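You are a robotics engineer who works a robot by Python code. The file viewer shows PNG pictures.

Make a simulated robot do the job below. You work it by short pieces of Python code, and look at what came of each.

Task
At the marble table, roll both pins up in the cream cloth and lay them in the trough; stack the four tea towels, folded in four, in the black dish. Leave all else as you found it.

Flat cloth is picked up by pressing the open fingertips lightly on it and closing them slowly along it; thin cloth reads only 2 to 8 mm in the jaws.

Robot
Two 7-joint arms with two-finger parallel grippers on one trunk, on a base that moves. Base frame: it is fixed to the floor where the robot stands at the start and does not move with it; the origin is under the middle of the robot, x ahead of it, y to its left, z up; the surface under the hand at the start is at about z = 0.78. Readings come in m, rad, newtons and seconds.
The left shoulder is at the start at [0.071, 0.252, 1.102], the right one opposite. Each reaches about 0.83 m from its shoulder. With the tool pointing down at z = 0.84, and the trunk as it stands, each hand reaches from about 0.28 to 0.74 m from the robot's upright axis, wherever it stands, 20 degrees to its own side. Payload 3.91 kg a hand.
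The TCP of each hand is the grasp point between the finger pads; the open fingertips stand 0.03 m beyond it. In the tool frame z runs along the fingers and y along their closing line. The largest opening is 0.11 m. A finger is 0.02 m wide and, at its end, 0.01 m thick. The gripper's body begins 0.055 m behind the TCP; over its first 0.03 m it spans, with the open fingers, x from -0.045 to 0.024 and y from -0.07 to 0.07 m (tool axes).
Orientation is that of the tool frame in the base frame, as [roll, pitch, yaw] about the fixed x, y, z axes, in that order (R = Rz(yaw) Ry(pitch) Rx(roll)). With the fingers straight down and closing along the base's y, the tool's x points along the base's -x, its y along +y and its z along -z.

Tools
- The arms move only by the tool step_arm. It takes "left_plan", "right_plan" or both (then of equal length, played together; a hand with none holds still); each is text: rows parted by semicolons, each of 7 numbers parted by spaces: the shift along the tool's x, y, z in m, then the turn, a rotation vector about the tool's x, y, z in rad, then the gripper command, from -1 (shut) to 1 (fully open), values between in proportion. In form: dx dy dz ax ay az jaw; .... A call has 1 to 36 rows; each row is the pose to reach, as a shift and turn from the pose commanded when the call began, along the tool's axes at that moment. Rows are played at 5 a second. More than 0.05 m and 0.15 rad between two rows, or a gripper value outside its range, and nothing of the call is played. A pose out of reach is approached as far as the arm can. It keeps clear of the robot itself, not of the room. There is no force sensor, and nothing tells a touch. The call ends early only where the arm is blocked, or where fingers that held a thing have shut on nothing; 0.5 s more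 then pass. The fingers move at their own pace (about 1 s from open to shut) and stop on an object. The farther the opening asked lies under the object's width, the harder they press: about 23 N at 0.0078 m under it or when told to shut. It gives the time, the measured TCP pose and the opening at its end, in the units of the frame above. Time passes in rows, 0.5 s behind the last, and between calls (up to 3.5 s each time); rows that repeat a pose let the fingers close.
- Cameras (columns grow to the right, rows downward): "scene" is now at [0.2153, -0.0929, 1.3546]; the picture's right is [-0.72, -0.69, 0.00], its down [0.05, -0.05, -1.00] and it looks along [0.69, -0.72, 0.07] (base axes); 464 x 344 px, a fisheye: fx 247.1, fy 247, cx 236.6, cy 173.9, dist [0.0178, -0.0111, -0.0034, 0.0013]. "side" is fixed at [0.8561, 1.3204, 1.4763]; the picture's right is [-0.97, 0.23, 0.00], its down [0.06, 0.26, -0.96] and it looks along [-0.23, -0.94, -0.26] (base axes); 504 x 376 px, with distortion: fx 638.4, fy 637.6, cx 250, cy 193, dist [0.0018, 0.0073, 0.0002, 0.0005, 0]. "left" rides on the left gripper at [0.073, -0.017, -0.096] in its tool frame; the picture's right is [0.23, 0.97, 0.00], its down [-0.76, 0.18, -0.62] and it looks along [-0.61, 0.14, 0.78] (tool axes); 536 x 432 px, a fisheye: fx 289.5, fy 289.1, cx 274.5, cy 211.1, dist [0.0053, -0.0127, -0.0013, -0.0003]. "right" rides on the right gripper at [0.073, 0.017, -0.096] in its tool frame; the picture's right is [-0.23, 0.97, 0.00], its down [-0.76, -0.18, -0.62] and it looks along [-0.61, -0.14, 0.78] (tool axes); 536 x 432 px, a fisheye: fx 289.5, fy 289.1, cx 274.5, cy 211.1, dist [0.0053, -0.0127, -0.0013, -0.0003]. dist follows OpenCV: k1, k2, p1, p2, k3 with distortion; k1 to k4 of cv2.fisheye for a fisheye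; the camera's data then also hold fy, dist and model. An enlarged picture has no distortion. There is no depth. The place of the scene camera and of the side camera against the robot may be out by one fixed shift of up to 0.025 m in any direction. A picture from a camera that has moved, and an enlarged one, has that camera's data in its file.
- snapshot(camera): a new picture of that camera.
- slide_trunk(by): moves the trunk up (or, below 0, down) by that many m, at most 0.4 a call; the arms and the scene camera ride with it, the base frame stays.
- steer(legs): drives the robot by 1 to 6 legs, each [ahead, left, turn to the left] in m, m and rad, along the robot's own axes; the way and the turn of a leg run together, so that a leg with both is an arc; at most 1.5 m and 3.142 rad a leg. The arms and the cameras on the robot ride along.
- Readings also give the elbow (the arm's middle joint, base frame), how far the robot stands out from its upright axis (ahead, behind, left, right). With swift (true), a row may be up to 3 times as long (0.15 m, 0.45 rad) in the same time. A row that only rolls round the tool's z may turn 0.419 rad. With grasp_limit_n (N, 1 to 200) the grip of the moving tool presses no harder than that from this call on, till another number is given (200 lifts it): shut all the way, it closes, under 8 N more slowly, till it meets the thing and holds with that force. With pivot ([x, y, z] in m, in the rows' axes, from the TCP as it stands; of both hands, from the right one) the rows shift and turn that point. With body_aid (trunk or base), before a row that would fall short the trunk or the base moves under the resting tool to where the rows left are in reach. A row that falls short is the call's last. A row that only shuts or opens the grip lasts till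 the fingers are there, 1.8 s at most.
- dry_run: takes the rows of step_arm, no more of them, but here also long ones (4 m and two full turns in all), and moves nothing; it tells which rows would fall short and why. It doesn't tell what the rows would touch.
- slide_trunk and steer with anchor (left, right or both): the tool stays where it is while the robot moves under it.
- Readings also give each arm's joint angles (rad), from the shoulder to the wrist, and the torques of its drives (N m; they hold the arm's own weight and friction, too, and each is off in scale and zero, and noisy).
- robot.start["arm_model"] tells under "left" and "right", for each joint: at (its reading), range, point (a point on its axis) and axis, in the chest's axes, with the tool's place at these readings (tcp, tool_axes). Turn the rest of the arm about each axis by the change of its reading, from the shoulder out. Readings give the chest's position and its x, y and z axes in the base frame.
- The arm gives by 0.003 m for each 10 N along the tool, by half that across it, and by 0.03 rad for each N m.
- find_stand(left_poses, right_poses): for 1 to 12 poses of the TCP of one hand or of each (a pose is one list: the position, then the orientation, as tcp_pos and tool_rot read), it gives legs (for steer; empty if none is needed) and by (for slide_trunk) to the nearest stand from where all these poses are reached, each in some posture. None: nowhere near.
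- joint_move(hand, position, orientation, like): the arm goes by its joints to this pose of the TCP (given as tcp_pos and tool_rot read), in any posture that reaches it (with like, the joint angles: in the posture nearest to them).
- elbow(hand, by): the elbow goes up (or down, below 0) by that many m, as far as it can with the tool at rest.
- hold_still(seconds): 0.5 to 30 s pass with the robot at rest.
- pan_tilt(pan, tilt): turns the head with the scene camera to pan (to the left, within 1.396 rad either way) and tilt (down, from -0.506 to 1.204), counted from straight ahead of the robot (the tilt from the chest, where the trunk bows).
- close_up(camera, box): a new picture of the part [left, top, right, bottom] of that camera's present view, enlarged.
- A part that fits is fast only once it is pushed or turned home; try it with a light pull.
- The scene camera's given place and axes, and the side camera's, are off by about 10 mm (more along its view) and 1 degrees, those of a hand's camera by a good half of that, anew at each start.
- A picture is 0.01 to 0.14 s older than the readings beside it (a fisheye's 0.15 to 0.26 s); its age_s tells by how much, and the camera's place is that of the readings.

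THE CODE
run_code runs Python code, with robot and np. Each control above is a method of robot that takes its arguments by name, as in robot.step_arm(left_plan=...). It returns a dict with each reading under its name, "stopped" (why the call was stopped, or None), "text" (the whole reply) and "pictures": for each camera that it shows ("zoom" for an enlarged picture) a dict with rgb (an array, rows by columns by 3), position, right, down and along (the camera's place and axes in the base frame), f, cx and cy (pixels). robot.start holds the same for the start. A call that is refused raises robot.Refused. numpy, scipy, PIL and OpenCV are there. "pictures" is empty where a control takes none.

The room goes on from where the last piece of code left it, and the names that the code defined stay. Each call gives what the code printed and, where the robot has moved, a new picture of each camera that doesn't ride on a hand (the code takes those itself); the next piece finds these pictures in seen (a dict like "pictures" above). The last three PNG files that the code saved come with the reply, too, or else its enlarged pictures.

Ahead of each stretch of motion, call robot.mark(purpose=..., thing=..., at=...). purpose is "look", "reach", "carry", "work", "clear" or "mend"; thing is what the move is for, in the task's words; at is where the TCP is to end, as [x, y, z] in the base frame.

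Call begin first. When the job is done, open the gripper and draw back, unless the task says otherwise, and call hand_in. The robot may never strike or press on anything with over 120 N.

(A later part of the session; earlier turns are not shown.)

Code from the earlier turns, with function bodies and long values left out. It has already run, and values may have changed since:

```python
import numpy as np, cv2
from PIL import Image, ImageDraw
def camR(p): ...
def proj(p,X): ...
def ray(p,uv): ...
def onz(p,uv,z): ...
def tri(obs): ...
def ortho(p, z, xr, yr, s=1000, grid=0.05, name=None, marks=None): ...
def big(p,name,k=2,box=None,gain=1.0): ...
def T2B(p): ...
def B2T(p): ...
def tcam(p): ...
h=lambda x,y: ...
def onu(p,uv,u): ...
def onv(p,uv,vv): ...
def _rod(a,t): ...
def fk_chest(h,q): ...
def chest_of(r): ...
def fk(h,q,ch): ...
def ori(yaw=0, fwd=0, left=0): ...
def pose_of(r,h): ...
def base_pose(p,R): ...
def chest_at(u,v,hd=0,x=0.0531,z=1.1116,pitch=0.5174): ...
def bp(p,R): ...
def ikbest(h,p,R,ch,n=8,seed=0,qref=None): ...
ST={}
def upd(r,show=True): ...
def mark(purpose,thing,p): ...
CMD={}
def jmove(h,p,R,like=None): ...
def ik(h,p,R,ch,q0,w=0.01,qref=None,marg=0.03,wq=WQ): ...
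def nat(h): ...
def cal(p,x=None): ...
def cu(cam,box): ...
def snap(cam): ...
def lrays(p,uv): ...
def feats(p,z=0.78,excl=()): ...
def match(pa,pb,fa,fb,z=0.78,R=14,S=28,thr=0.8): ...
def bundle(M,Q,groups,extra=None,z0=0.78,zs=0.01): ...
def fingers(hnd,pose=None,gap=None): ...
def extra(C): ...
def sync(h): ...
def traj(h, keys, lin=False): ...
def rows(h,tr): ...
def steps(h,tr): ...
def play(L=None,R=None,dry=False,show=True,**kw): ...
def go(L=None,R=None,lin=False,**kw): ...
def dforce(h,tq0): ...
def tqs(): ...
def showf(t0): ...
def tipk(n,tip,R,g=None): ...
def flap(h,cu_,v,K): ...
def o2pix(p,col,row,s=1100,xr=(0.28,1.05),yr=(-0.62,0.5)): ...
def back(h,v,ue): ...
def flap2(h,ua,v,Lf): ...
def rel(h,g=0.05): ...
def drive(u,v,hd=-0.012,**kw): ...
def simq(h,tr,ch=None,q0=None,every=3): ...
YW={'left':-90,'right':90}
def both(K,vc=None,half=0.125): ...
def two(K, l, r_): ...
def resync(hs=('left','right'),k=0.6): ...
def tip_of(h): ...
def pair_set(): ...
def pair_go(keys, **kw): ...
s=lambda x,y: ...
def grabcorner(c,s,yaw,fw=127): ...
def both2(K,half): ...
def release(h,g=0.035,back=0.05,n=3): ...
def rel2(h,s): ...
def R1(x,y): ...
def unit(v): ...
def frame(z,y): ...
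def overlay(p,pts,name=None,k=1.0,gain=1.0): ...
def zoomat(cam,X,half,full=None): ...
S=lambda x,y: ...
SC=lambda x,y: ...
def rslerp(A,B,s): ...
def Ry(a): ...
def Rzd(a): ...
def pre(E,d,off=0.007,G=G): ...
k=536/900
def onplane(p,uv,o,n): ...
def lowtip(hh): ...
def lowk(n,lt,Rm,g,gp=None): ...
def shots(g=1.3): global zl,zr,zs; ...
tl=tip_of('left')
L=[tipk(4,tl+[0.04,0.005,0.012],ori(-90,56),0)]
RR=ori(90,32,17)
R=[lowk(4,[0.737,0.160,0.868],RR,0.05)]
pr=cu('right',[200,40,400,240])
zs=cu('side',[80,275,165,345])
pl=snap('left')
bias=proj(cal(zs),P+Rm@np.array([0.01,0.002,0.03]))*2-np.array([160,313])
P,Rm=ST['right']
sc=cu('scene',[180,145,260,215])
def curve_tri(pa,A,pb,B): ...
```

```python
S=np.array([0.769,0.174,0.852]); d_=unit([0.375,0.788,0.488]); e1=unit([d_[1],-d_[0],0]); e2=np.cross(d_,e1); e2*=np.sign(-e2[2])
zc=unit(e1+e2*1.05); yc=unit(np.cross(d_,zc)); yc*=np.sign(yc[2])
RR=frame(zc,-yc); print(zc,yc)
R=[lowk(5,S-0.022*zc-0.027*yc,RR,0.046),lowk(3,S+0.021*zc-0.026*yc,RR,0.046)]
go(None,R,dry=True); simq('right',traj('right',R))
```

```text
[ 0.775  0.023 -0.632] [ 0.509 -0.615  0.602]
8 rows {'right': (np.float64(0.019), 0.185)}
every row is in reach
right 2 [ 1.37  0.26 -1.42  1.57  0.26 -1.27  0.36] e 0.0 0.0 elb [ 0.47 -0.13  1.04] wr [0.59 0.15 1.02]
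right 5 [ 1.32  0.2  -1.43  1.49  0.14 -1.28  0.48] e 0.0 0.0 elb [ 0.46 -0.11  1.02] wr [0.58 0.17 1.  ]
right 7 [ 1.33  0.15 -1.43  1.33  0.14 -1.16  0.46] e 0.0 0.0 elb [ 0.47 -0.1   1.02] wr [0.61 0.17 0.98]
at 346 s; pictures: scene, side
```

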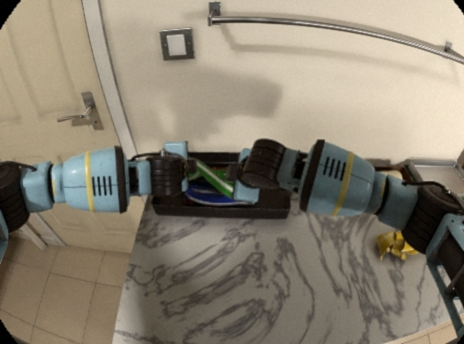

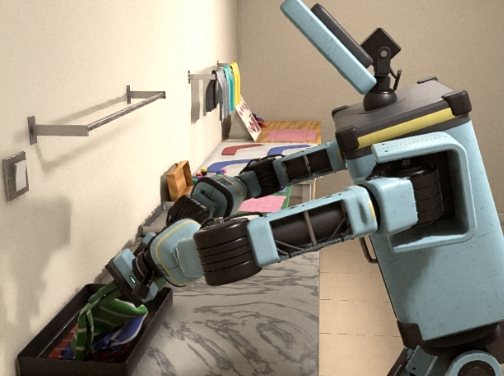

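```python
R=[lowk(5,S-0.018*zc-0.027*yc,RR,0.046)]
mark('mend','green tea towel',R[-1][1])
go(None,R,lin=True)
zr=cu('right',[180,70,400,290]); Image.fromarray(np.clip(zr['rgb']*1.2,0,255).astype(np.uint8)).resize((900,900),Image.LANCZOS).save('a.png')
zs=cu('side',[80,275,165,345]); big(zs,'b.png',2,gain=1.3)
```

```text
t 347.6 stopped: None base [ 0.146  0.181 -0.009] chest [0.169 0.181 1.208] pitch 0.338
  left [0.7985, 0.2926, 0.9338] z [ 0.829  0.003 -0.559] y [0.559 0.002 0.829] gap 0.0042 q [ 1.7   0.45 -1.77  1.56  0.34 -1.08  0.02] elb [0.497 0.549 1.132]
  right [0.7298, 0.1764, 0.8795] z [ 0.775  0.02  -0.631] y [-0.506  0.616 -0.603] gap 0.0447 q [ 1.34  0.2  -1.44  1.51  0.15 -1.3   0.49] elb [ 0.466 -0.112  1.025]
   right err mm [-0.   1.  -0.4] rot [-0.    -0.001 -0.003] tq [17.13 -1.82  7.42  3.78 -0.64  0.27 -0.05]
at 348 s; pictures: scene, side, a.png, b.png
```

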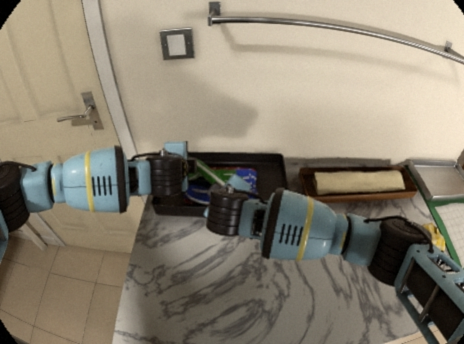

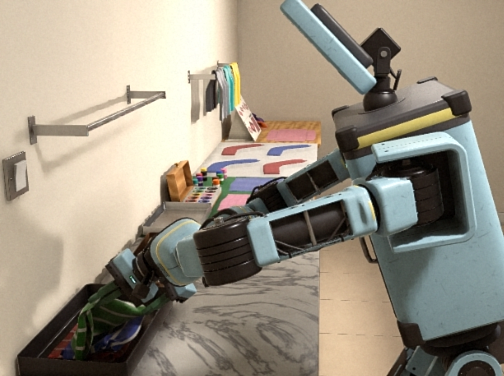

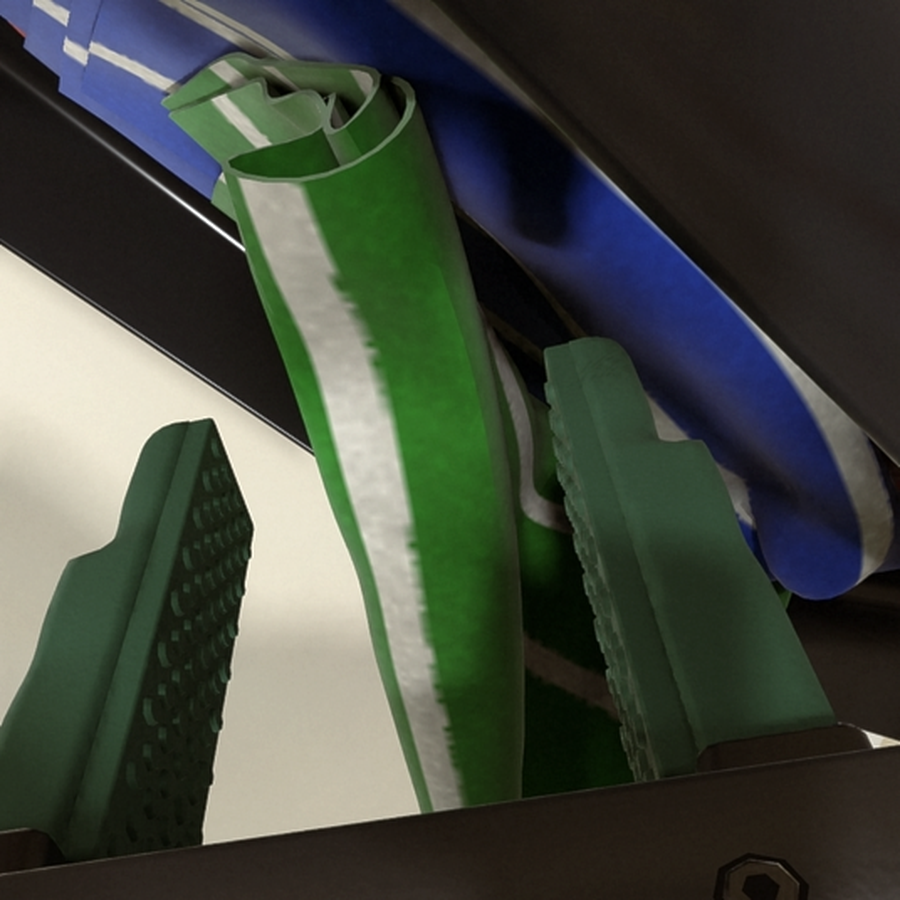

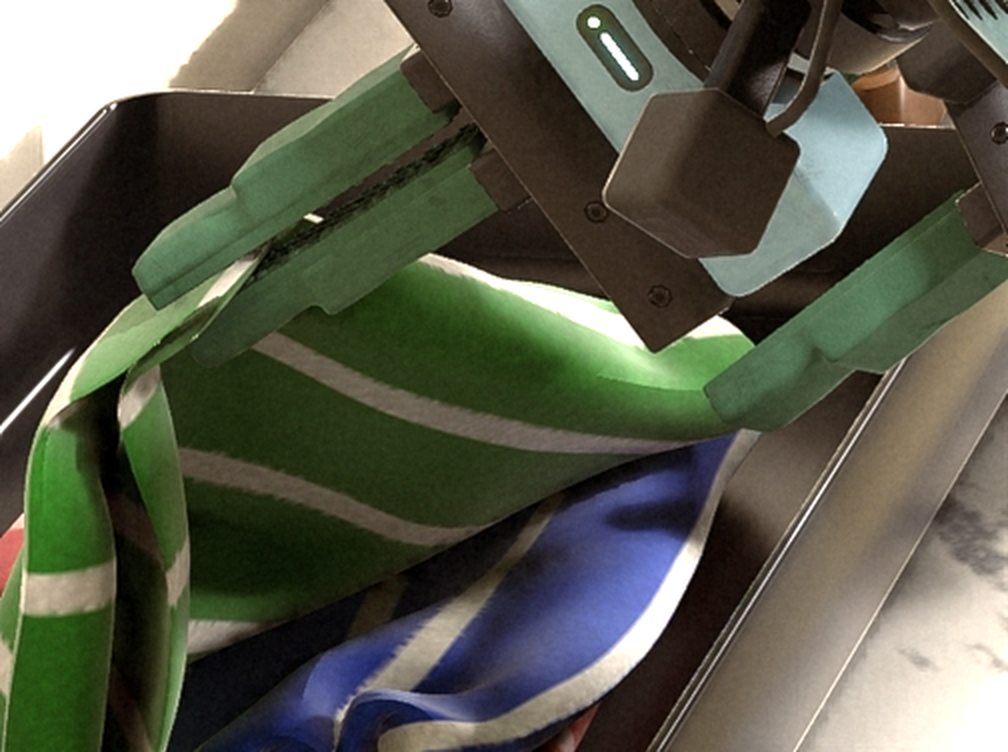

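```python
C=S+0.025*zc
R=[lowk(3,C-0.025*yc,RR,0.046)]
go(None,R); 
zr=cu('right',[180,70,400,290]); Image.fromarray(np.clip(zr['rgb']*1.2,0,255).astype(np.uint8)).resize((900,900),Image.LANCZOS).save('a.png')
zs=cu('side',[80,275,165,345]); big(zs,'b.png',2,gain=1.3)
```

```text
t 348.7 stopped: None base [ 0.146  0.181 -0.009] chest [0.169 0.181 1.208] pitch 0.338
  left [0.7984, 0.2926, 0.9338] z [ 0.829  0.003 -0.559] y [0.559 0.002 0.829] gap 0.0042 q [ 1.7   0.45 -1.77  1.56  0.34 -1.08  0.02] elb [0.497 0.549 1.132]
  right [0.7643, 0.1761, 0.8544] z [ 0.775  0.021 -0.631] y [-0.507  0.616 -0.603] gap 0.0447 q [ 1.33  0.14 -1.43  1.31  0.14 -1.15  0.46] elb [ 0.466 -0.093  1.023]
   right err mm [0.2 0.9 0.4] rot [-0.    -0.001 -0.002] tq [16.98 -2.08  7.08  3.84 -0.72  0.09  0.03]
at 349 s; pictures: scene, side, a.png, b.png
```

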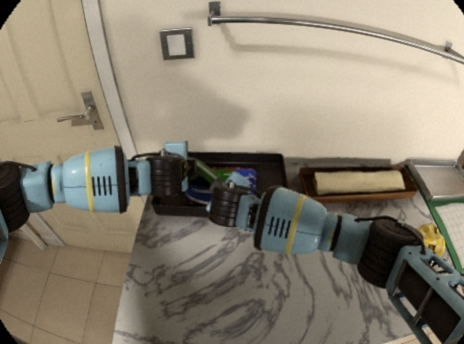

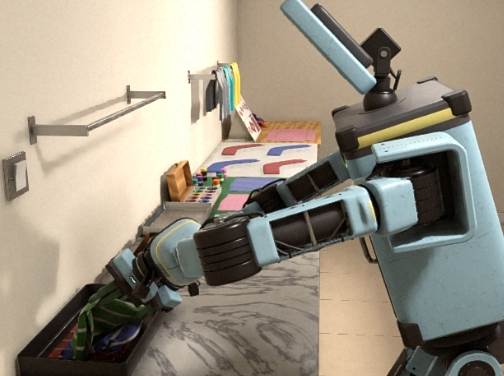

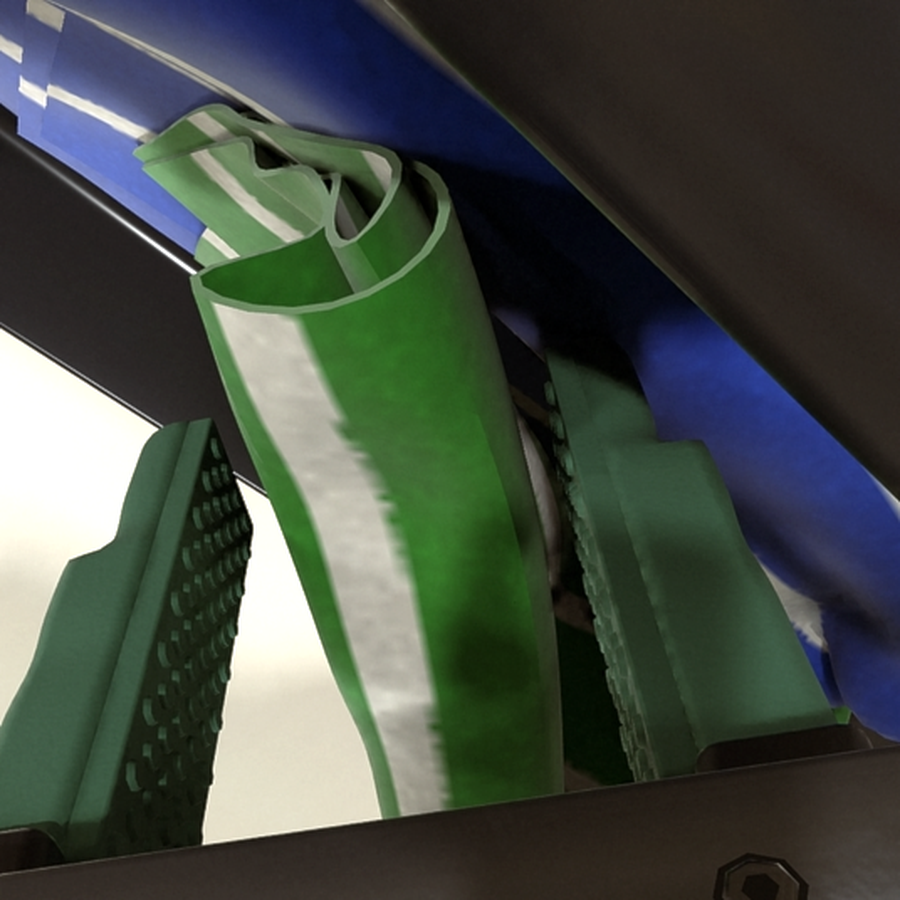

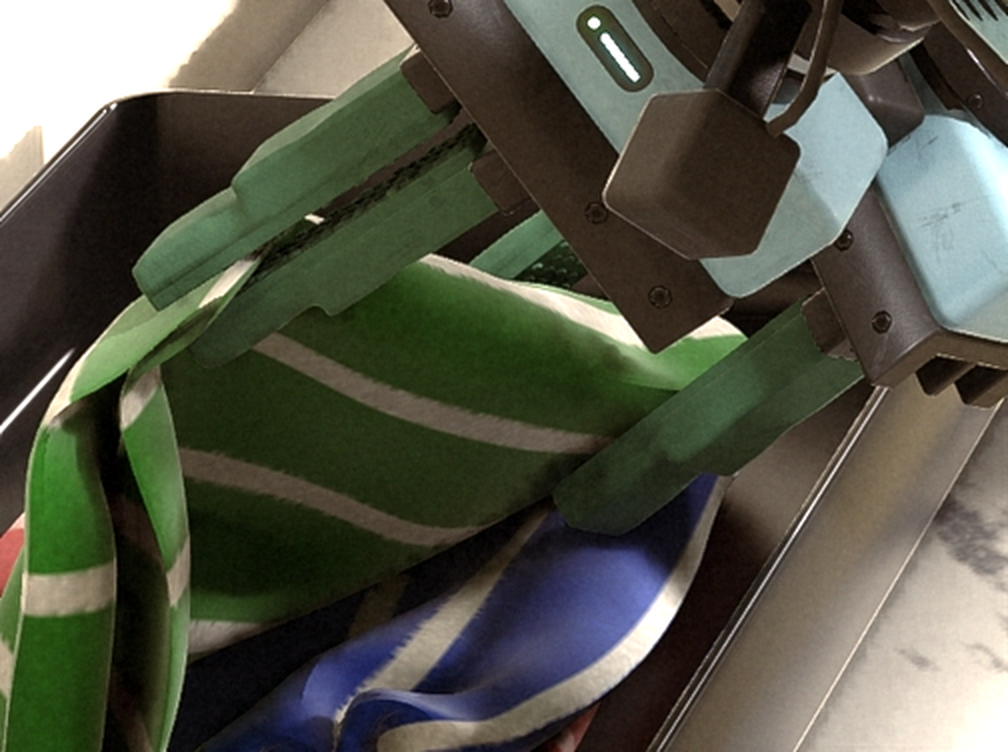

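```python
c0=tip_of('right')
R=[tipk(3,c0-0.006*yc,RR,0.0),tipk(1,c0-0.006*yc,RR,0.0)]
go(None,R,lin=True)
zr=cu('right',[180,70,400,290]); Image.fromarray(np.clip(zr['rgb']*1.2,0,255).astype(np.uint8)).resize((900,900),Image.LANCZOS).save('a.png')
zs=cu('side',[80,275,165,345]); big(zs,'b.png',2,gain=1.3)
print(tip_of('left'),tip_of('right'),np.linalg.norm(tip_of('left')-tip_of('right')))
```

```text
t 350.1 stopped: None base [ 0.146  0.181 -0.009] chest [0.169 0.181 1.208] pitch 0.338
  left [0.7984, 0.2928, 0.9336] z [ 0.829  0.003 -0.559] y [0.559 0.002 0.829] gap 0.0042 q [ 1.7   0.45 -1.77  1.56  0.34 -1.08  0.02] elb [0.497 0.549 1.132]
  right [0.7611, 0.1795, 0.8502] z [ 0.775  0.021 -0.631] y [-0.507  0.616 -0.603] gap 0.0036 q [ 1.32  0.14 -1.44  1.3   0.13 -1.15  0.47] elb [ 0.465 -0.09   1.02 ]
   right err mm [ 0.   0.7 -0.1] rot [-0.    -0.001 -0.002] tq [17.71 -3.05  7.05  3.52 -0.64  0.17 -0.03]
[0.822 0.293 0.916] [0.784 0.179 0.831] 0.14681070867531296
at 350 s; pictures: scene, side, a.png, b.png
```

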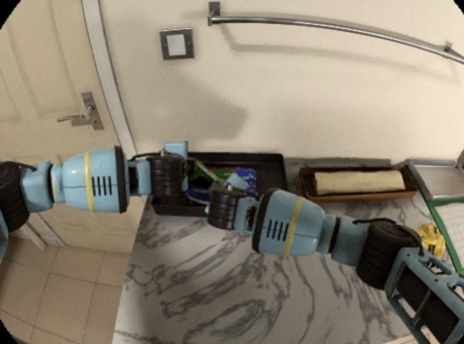

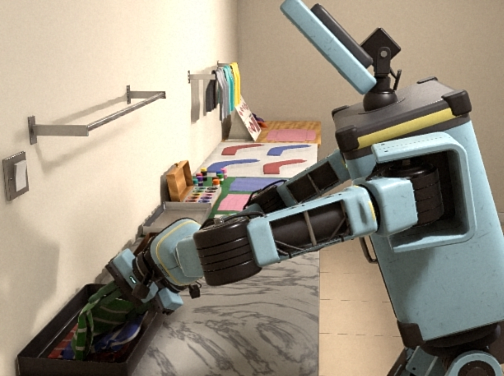

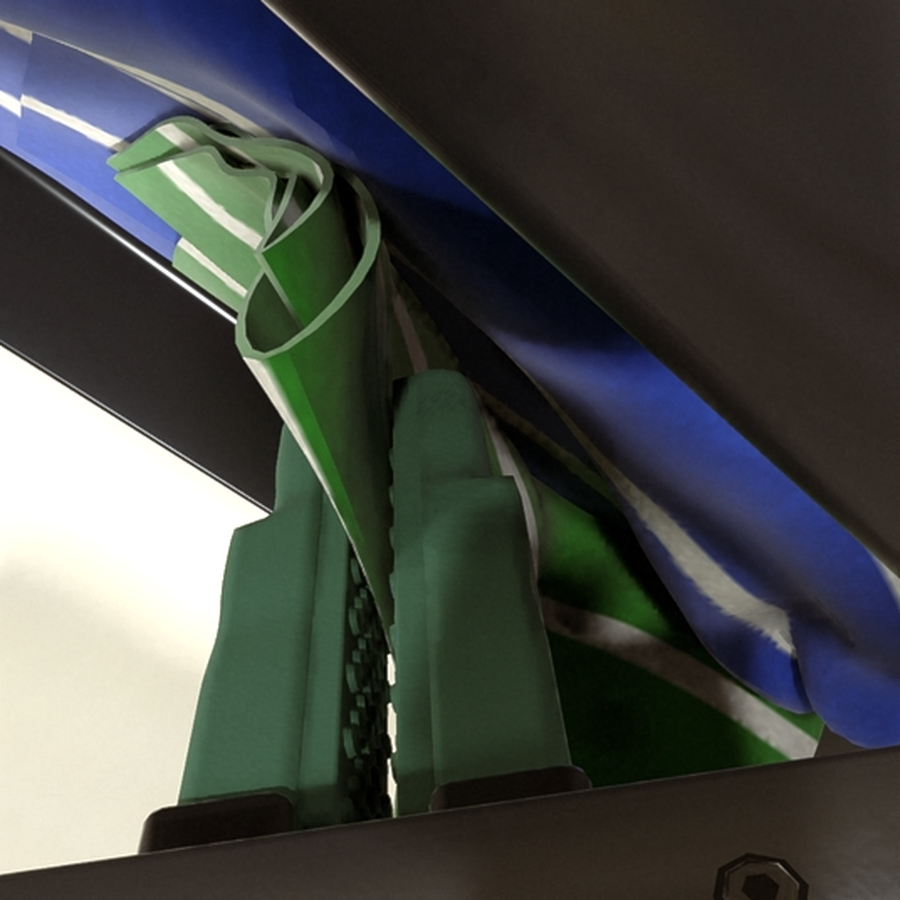

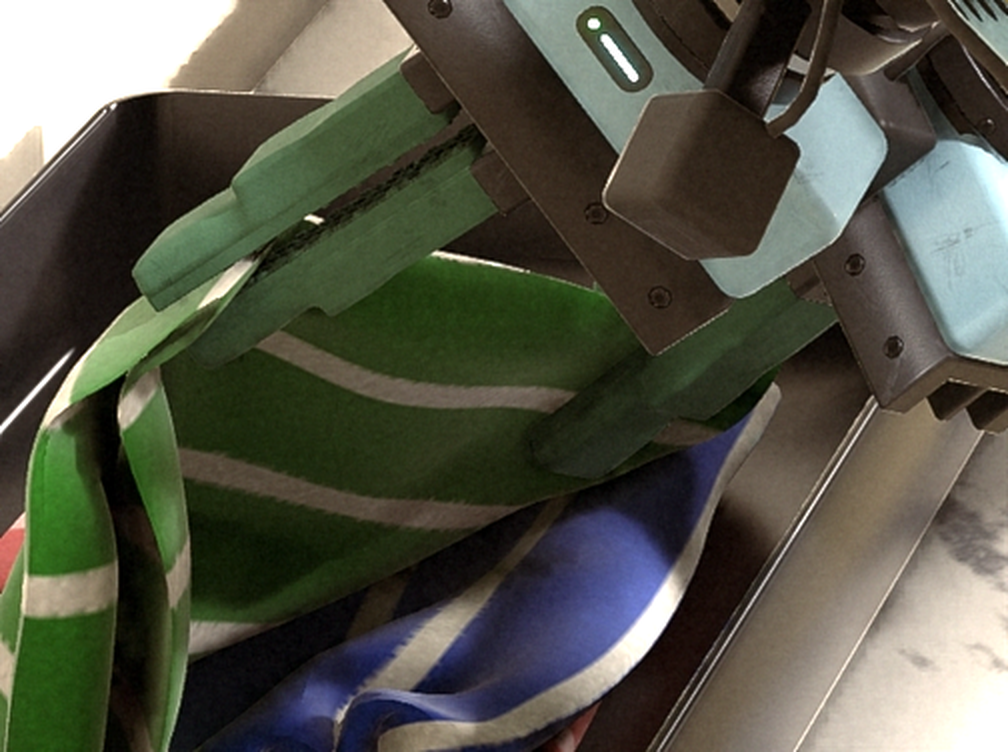

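```python
DL,DR=0.015,0.036
def rpt(hh,D): p,Rm=CMD[hh]; return p+Rm[:,2]*(0.03-D)
a0,b0=rpt('left',DL),rpt('right',DR); RL0,RR0=CMD['left'][1],CMD['right'][1]
a1=np.array([0.875,0.287,0.99]); b1=np.array([0.875,0.144,0.99]); RL1,RR1=ori(-90,42),ori(90,42)
n=8; TL=[];TR=[]
for i in range(1,n+1):
    s=i/n; s=0.5*s+0.5*(3*s*s-2*s**3)
    c=(a0+b0)/2*(1-s)+(a1+b1)/2*s; dd=unit((a0-b0)*(1-s)+(a1-b1)*s)*(np.linalg.norm(a0-b0)*(1-s)+0.143*s)
    Rl,Rr=rslerp(RL0,RL1,s),rslerp(RR0,RR1,s)
    TL.append((c+dd/2-Rl[:,2]*(0.03-DL),Rl,0)); TR.append((c-dd/2-Rr[:,2]*(0.03-DR),Rr,0))
print(steps('left',TL),steps('right',TR)); simq('left',TL); simq('right',TR)
mark('mend','green tea towel',TL[-1][0])
play(TL,TR)
zs=cu('side',[40,235,170,365]); big(zs,'a.png',2,gain=1.3)
big(snap('right'),'b.png',2,gain=1.2); big(cu('scene',[165,120,275,220]),'c.png',2)
```

```text
(np.float64(0.015), 0.038) (np.float64(0.029), 0.105)
left 2 [ 1.77  0.43 -1.74  1.46  0.55 -1.03 -0.13] e 0.0 0.0 elb [0.5  0.54 1.15] wr [0.67 0.29 1.08]
left 5 [ 1.84  0.35 -1.7   1.27  0.82 -1.01 -0.36] e 0.0 0.0 elb [0.51 0.52 1.17] wr [0.72 0.29 1.12]
left 7 [ 1.86  0.3  -1.67  1.16  0.93 -1.02 -0.48] e 0.0 0.0 elb [0.52 0.5  1.18] wr [0.74 0.29 1.14]
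right 2 [ 1.47  0.15 -1.44  1.23  0.36 -1.11  0.14] e 0.0 0.0 elb [ 0.49 -0.09  1.06] wr [0.66 0.16 1.02]
right 5 [ 1.65  0.09 -1.44  1.    0.64 -1.07 -0.36] e 0.0 0.0 elb [ 0.51 -0.07  1.12] wr [0.72 0.15 1.1 ]
right 7 [ 1.72  0.02 -1.42  0.82  0.76 -1.05 -0.63] e 0.0 0.0 elb [ 0.51 -0.05  1.14] wr [0.75 0.14 1.13]
t 352.8 stopped: None base [ 0.146  0.181 -0.009] chest [0.168 0.181 1.209] pitch 0.335
  left [0.8656, 0.2872, 1.0004] z [ 0.668  0.001 -0.744] y [0.744 0.004 0.668] gap 0.0042 q [ 1.86  0.3  -1.69  1.14  0.94 -1.01 -0.47] elb [0.517 0.498 1.184]
  right [0.8787, 0.1451, 0.9854] z [ 0.673  0.001 -0.739] y [-0.739  0.003 -0.673] gap 0.0036 q [ 1.72  0.02 -1.45  0.82  0.78 -1.04 -0.61] elb [ 0.513 -0.051  1.145]
   left err mm [ 0.6  0.2 -0.7] rot [-0.002  0.001  0.004] tq [24.83  0.04  5.17  0.61 -0.4   0.14  0.03]
   right err mm [-0.3  1.1 -0.1] rot [ 0.003 -0.006 -0.002] tq [21.48 -1.24  6.12  1.42 -0.56  0.4  -0.02]
at 354 s; pictures: scene, side, a.png, b.png, c.png
```

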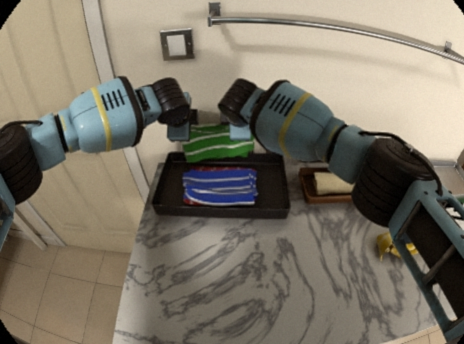

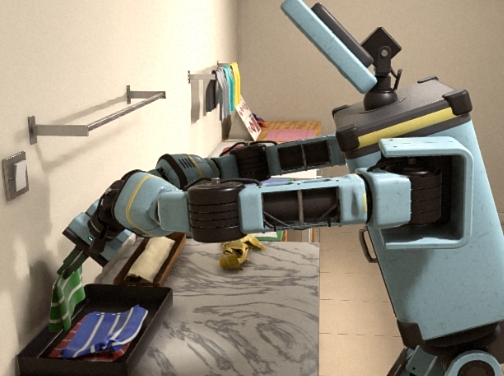

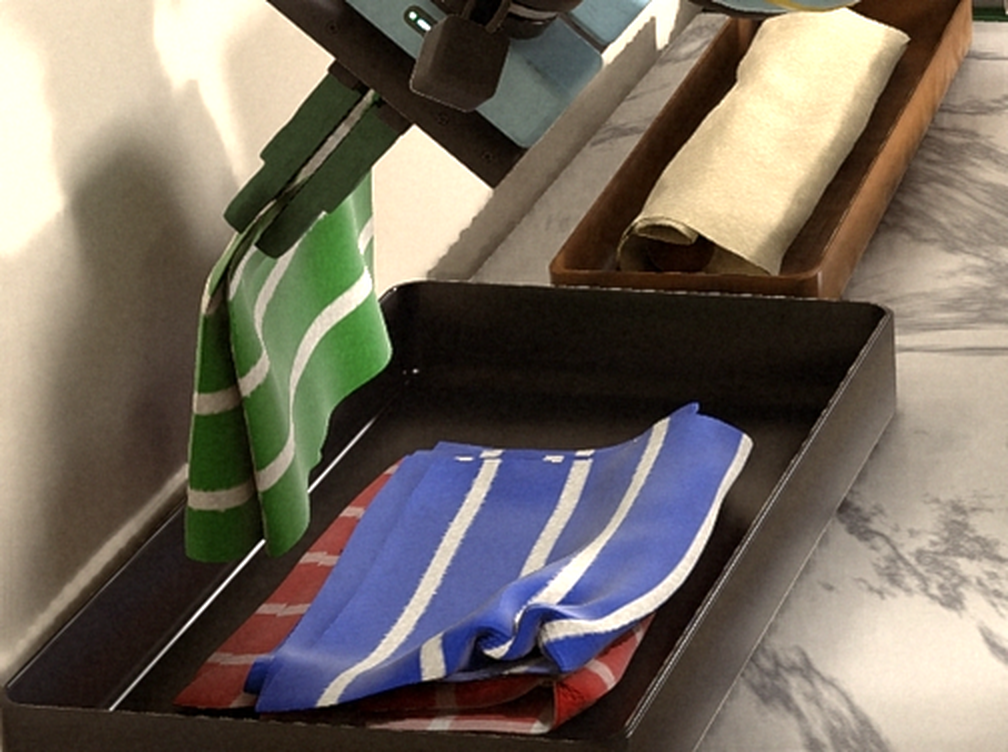

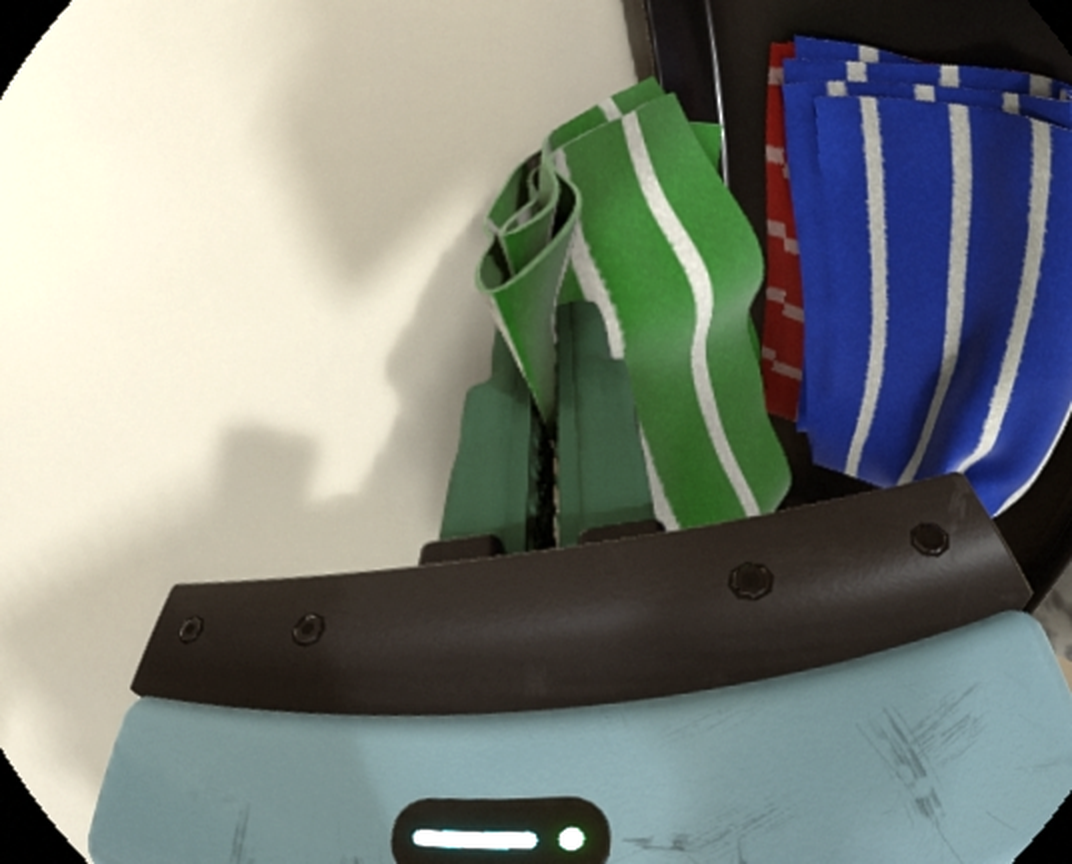

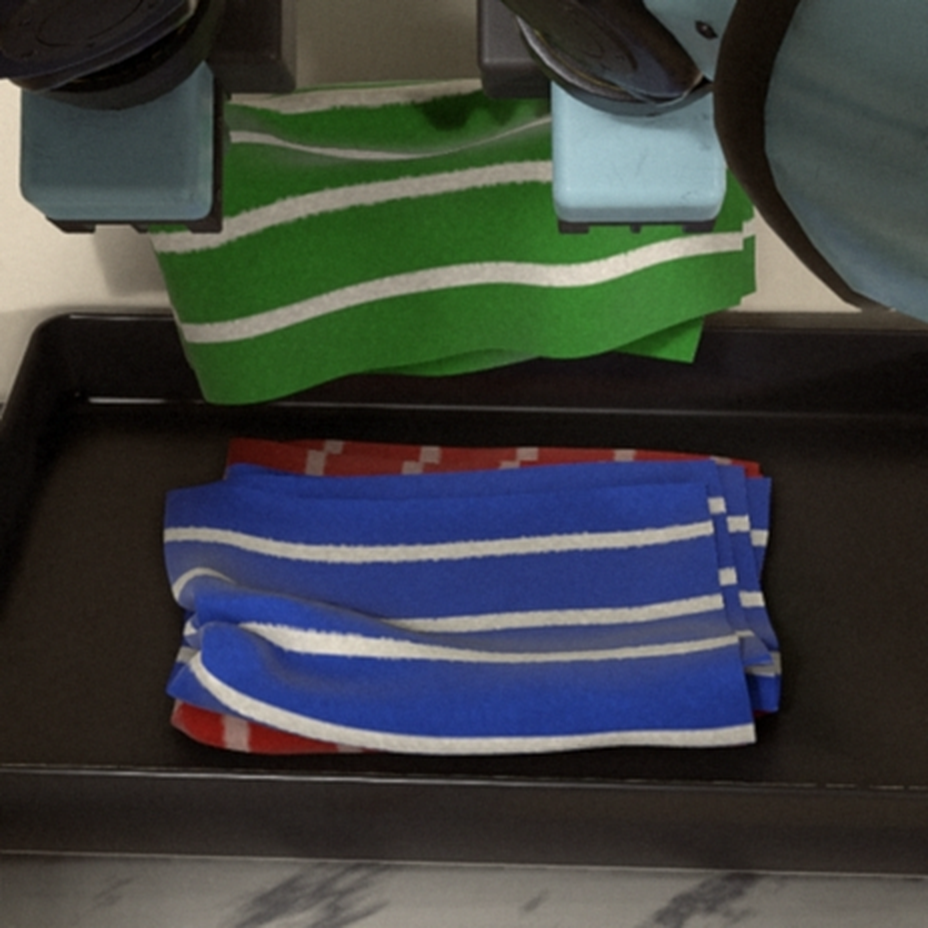

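```python
zr=cu('right',[225,20,405,200]); Image.fromarray(np.clip(zr['rgb']*1.2,0,255).astype(np.uint8)).resize((900,900),Image.LANCZOS).save('a.png')
zl=cu('left',[130,0,370,240]); Image.fromarray(np.clip(zl['rgb']*1.2,0,255).astype(np.uint8)).resize((900,900),Image.LANCZOS).save('b.png')
sc=cu('scene',[165,120,275,220]); big(sc,'c.png',2)
```

```text
at 354 s; pictures: a.png, b.png, c.png
```

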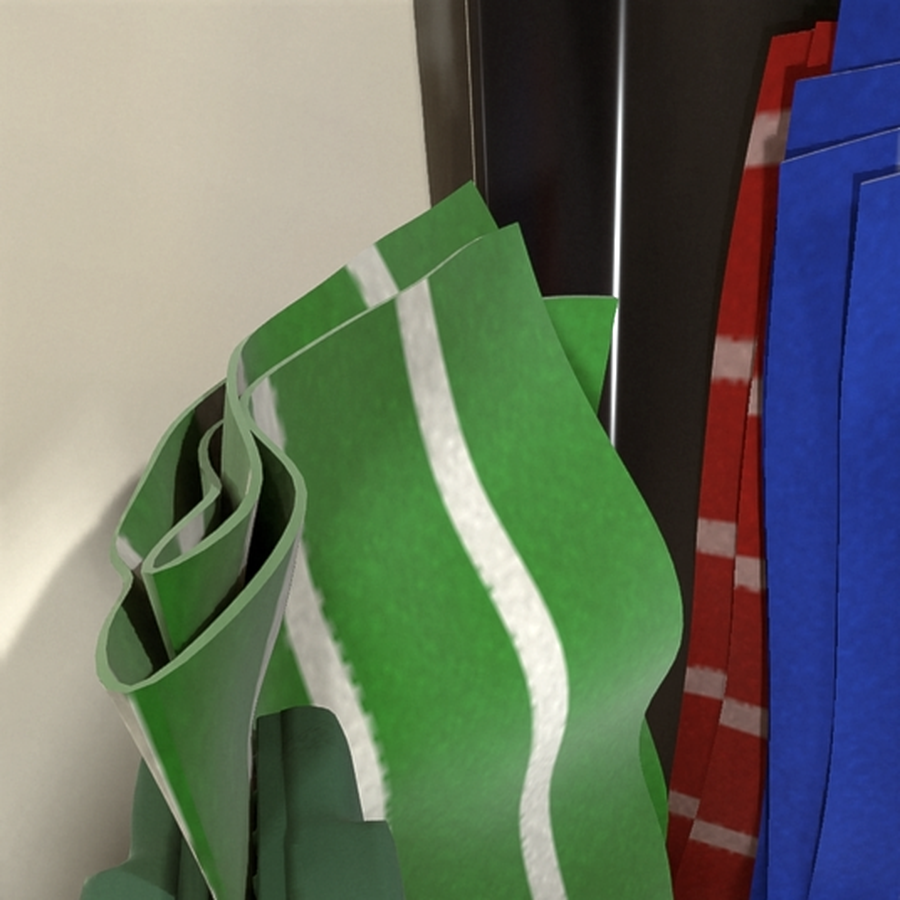

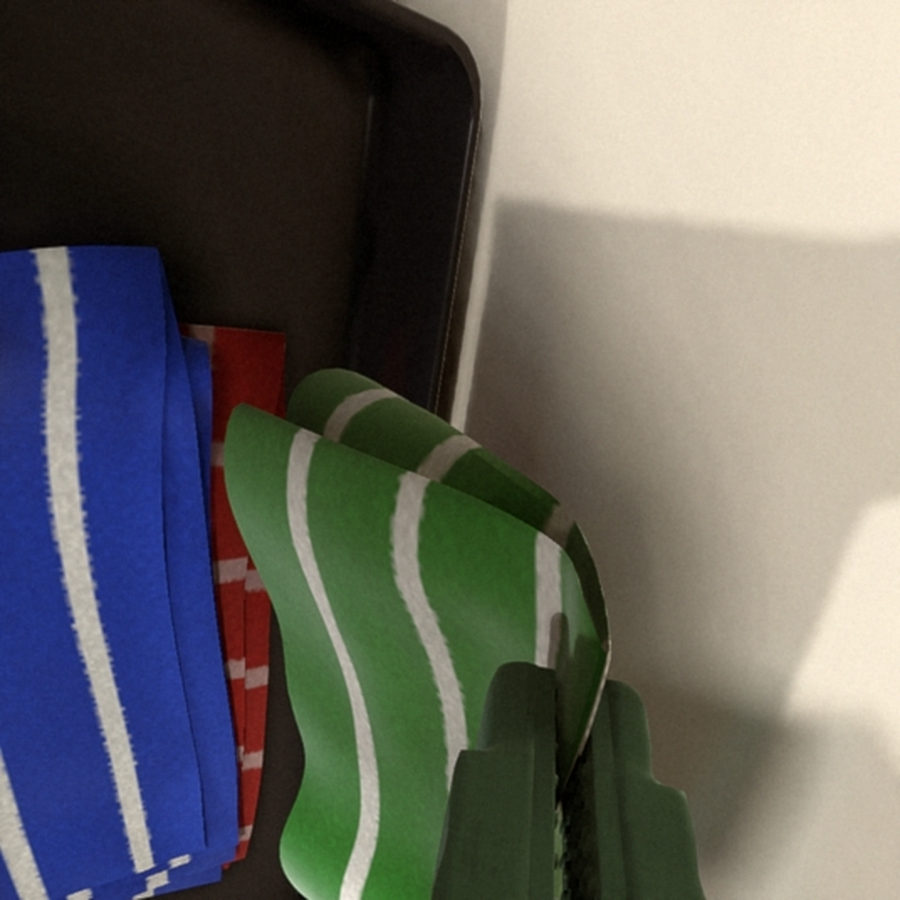

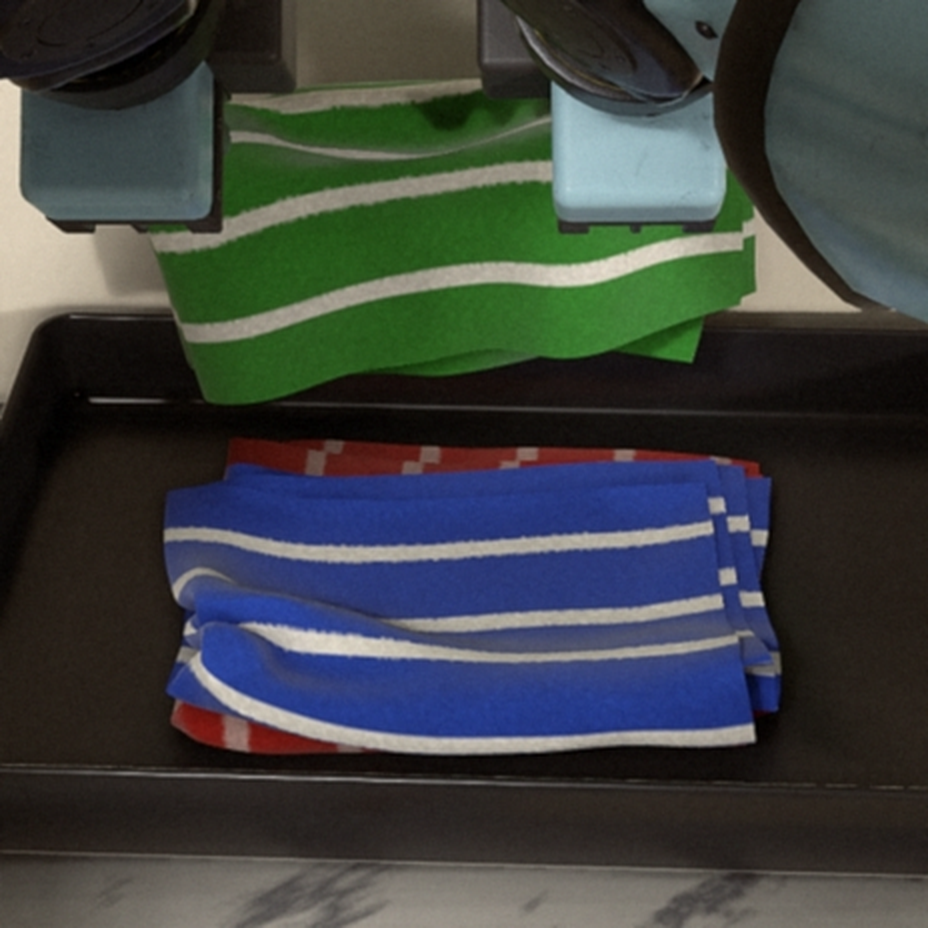

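```python
for nm,p,a,b in [('near outer',zr,(518,223),(741,304)),('near inner',zr,(472,181),(756,292)),('far',zr,(617,297),(694,362)),('left near',zl,(240,405),(208,400)),('blue far-left',zl,(158,250),(166,492)),('blue far right top',zr,(862,183),(703,483)),('red farleft',zl,(286,333),(231,439))]:
    print(nm,tri([(cal(p),np.array(a)*k),(cal(sc),np.array(b)/2)]))
print('left far',tri([(cal(zl),np.array([330,370])*k),(cal(zs),(np.array([205,562])+[12,-15])/2)]))
print('left near',tri([(cal(zl),np.array([240,405])*k),(cal(zs),(np.array([278,557])+[12,-15])/2)]))
for nm,a,b in [('blue hump L',(215,625),(560,622)),('blue hump L2',(215,595),(520,585)),('blue fold R',(752,742),(752,440)),('blue hump R',(738,640),(662,420))]:
    print(nm,tri([(cal(sc),np.array(a)/2),(cal(zs),(np.array(b)+[12,-15])/2)]))
print(tip_of('left'),tip_of('right'))
```

```text
near outer (array([0.914, 0.103, 0.867]), [0.0004, 0.0004])
near inner (array([0.922, 0.096, 0.866]), [0.0005, 0.0005])
far (array([0.911, 0.12 , 0.841]), [0.0, 0.0])
left near (array([0.885, 0.302, 0.85 ]), [0.0036, 0.0036])
blue far-left (array([0.887, 0.325, 0.8  ]), [0.0041, 0.0041])
blue far right top (array([0.887, 0.116, 0.799]), [0.0007, 0.0007])
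red farleft (array([0.928, 0.306, 0.79 ]), [0.004, 0.004])
left far (array([0.909, 0.309, 0.854]), [0.001, 0.001])
left near (array([0.886, 0.299, 0.852]), [0.0016, 0.0016])
blue hump L (array([0.783, 0.292, 0.828]), [0.0042, 0.0042])
blue hump L2 (array([0.794, 0.292, 0.839]), [0.0009, 0.0009])
blue fold R (array([0.75 , 0.106, 0.812]), [0.002, 0.002])
blue hump R (array([0.787, 0.109, 0.821]), [0.0018, 0.0018])
[0.885 0.287 0.979] [0.899 0.144 0.963]
at 354 s; pictures: none, as the robot has not moved
```

```python
K=[(2,0.892,0.962,42),(1,0.884,0.944,42),(1,0.868,0.931,42),(1,0.846,0.914,43),(1,0.818,0.891,45),(1,0.790,0.868,48),(2,0.760,0.849,51)]
def ridgek(hh,n,u,v,z,fw,D):
    Rm=ori(YW[hh],fw); return (n,np.array([u,v,z])-Rm[:,2]*(0.03-D),Rm,0)
L=[ridgek('left',n,u+0.002,0.288,z+0.004*(i>=5),fw,DL) for i,(n,u,z,fw) in enumerate(K)]
R=[ridgek('right',n,u-(0.008 if i<4 else 0.002),0.145,z-0.003*(i<5),fw,DR) for i,(n,u,z,fw) in enumerate(K)]
print(steps('left',traj('left',L)),steps('right',traj('right',R))); simq('right',traj('right',R),every=2)
mark('mend','green tea towel',L[-1][1])
go(L,R)
zs=cu('side',[25,270,165,376]); big(zs,'a.png',2,gain=1.3)
big(snap('right'),'b.png',2,gain=1.2); big(snap('left'),'c.png',2,gain=1.2)
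```

```text
(np.float64(0.037), 0.052) (np.float64(0.034), 0.052)
right 1 [ 1.68 -0.05 -1.46  0.66  0.78 -0.95 -0.66] e 0.0 0.0 elb [ 0.51 -0.03  1.13] wr [0.76 0.15 1.1 ]
right 3 [ 1.63  0.03 -1.5   0.84  0.7  -0.98 -0.53] e 0.0 0.0 elb [ 0.51 -0.05  1.11] wr [0.74 0.15 1.06]
right 5 [ 1.54  0.13 -1.55  1.11  0.5  -1.03 -0.3 ] e 0.0 0.0 elb [ 0.5  -0.09  1.08] wr [0.69 0.15 1.02]
right 7 [ 1.45  0.21 -1.6   1.31  0.27 -1.1  -0.1 ] e 0.0 0.0 elb [ 0.48 -0.11  1.06] wr [0.63 0.15 0.97]
right 8 [ 1.43  0.22 -1.61  1.35  0.21 -1.12 -0.06] e 0.0 0.0 elb [ 0.48 -0.12  1.05] wr [0.62 0.15 0.96]
t 356.9 stopped: None base [ 0.146  0.181 -0.009] chest [0.169 0.181 1.208] pitch 0.338
  left [0.7503, 0.2874, 0.8632] z [ 0.776 -0.005 -0.63 ] y [0.631 0.004 0.776] gap 0.0042 q [ 1.61  0.45 -1.83  1.6   0.29 -1.1   0.11] elb [0.488 0.549 1.102]
  right [0.7629, 0.146, 0.8456] z [ 0.775  0.002 -0.632] y [-0.632  0.001 -0.775] gap 0.0036 q [ 1.45  0.22 -1.64  1.35  0.23 -1.12 -0.04] elb [ 0.481 -0.118  1.053]
   left err mm [-0.  -0.6  0.8] rot [-0.006  0.002 -0.001] tq [20.9  -0.66  5.48  3.4  -0.39 -0.24 -0.08]
   right err mm [0.2 1.  0.4] rot [0.002 0.004 0.   ] tq [18.15 -1.14  7.65  2.27 -0.72  0.04 -0.06]
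at 357 s; pictures: scene, side, a.png, b.png, c.png
```

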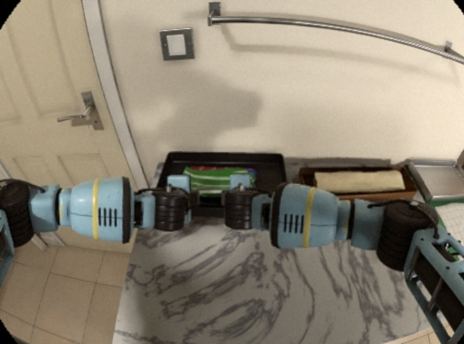

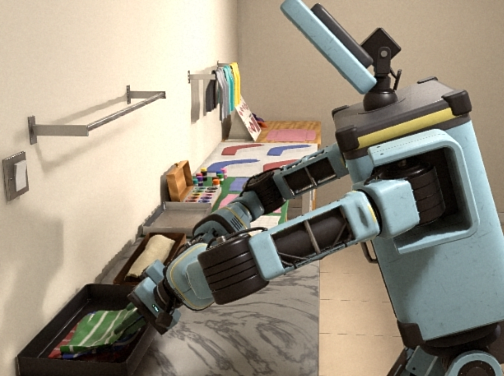

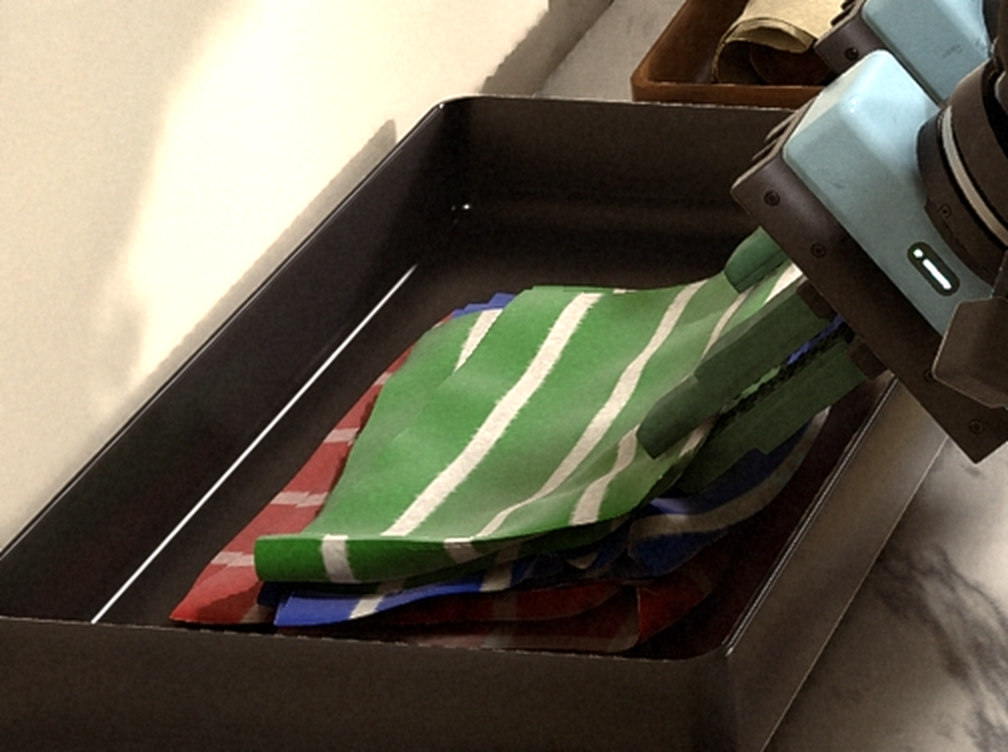

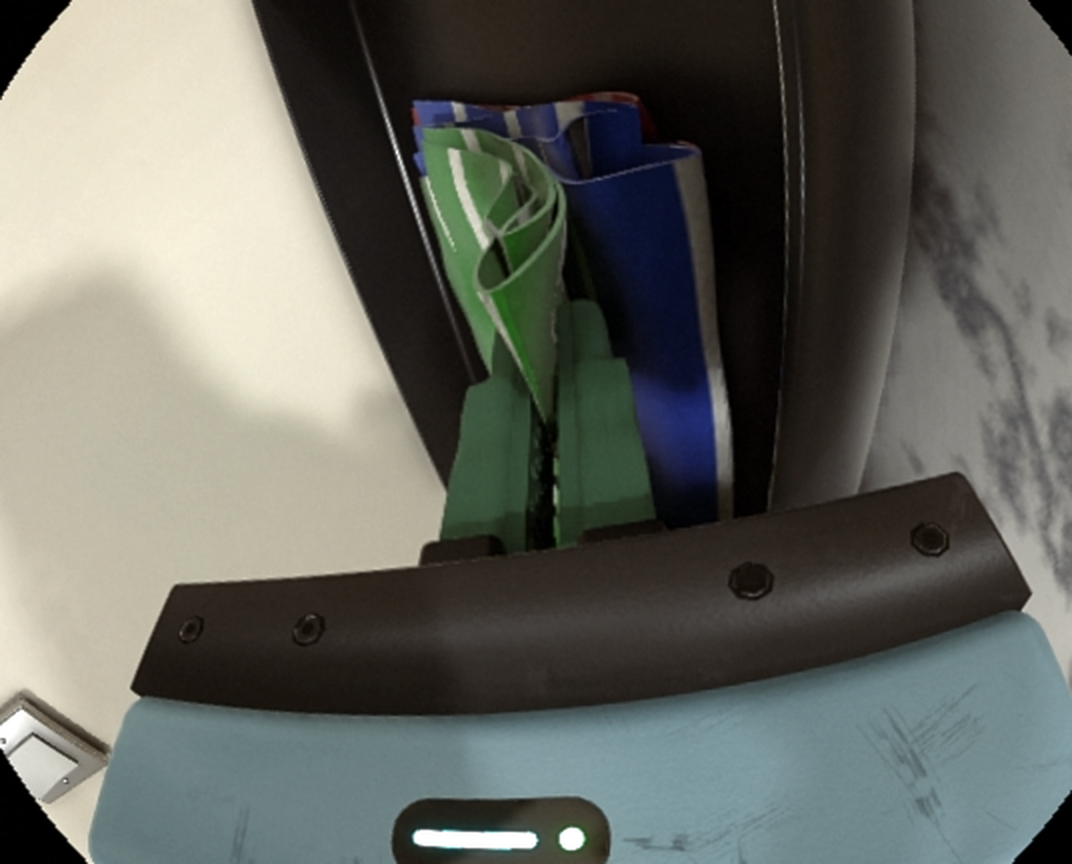

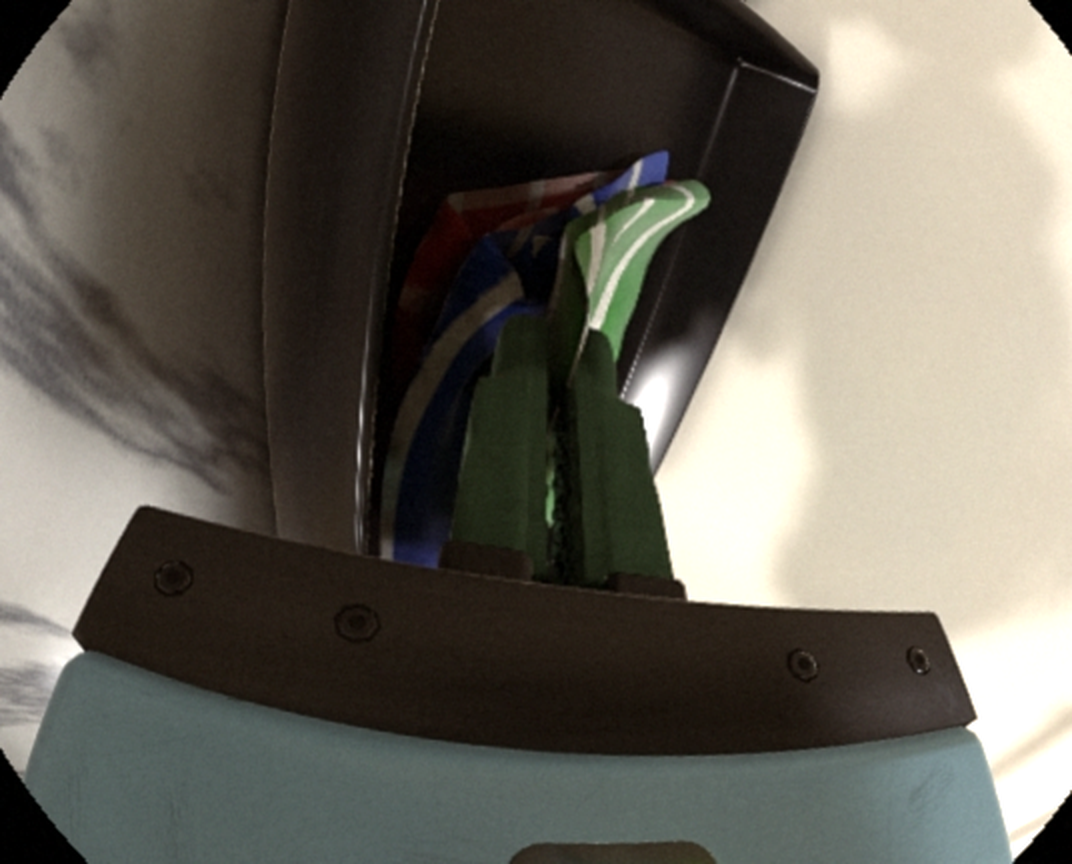

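```python
def rel3(hh,s,back):
    p,Rm=CMD[hh]; up=Rm[:,1] if Rm[2,1]>0 else -Rm[:,1]; z=Rm[:,2]
    k=[(1,p+up*0.004,None,0.014),(1,p+up*0.008-z*0.004,None,0.026),(3,p+up*0.012-z*back,None,0.04)]
    return k+[(3,k[-1][1]+[-0.04,s*0.04,0.045],None,0.05)]
L=rel3('left',1,0.05); R=rel3('right',-1,0.065)
mark('clear','green tea towel',L[-1][1])
go(L,R)
zs=cu('side',[25,280,165,376]); big(zs,'a.png',2,gain=1.3)
sc=cu('scene',[165,135,275,220]); big(sc,'b.png',2)
big(snap('right'),'c.png',2,gain=1.2)
```

```text
t 359.0 stopped: None base [ 0.146  0.181 -0.009] chest [0.168 0.181 1.208] pitch 0.336
  left [0.6793, 0.3277, 0.9484] z [ 0.777 -0.001 -0.629] y [0.629 0.003 0.777] gap 0.0497 q [ 1.73  0.69 -1.8   2.06  0.36 -1.32  0.1 ] elb [0.463 0.618 1.146]
  right [0.6795, 0.1054, 0.9406] z [ 0.775  0.004 -0.632] y [-0.632 -0.001 -0.775] gap 0.0499 q [ 1.53  0.47 -1.59  1.93  0.3  -1.45 -0.02] elb [ 0.472 -0.197  1.088]
   left err mm [ 0.2 -0.3  0.2] rot [-0.003 -0.     0.001] tq [18.24 -0.19  5.57  3.28 -0.48 -0.22 -0.02]
   right err mm [-0.2  0.4  0.1] rot [0.002 0.004 0.003] tq [16.25  0.05  8.62  2.45 -0.71 -0.06 -0.06]
at 359 s; pictures: scene, side, a.png, b.png, c.png
```

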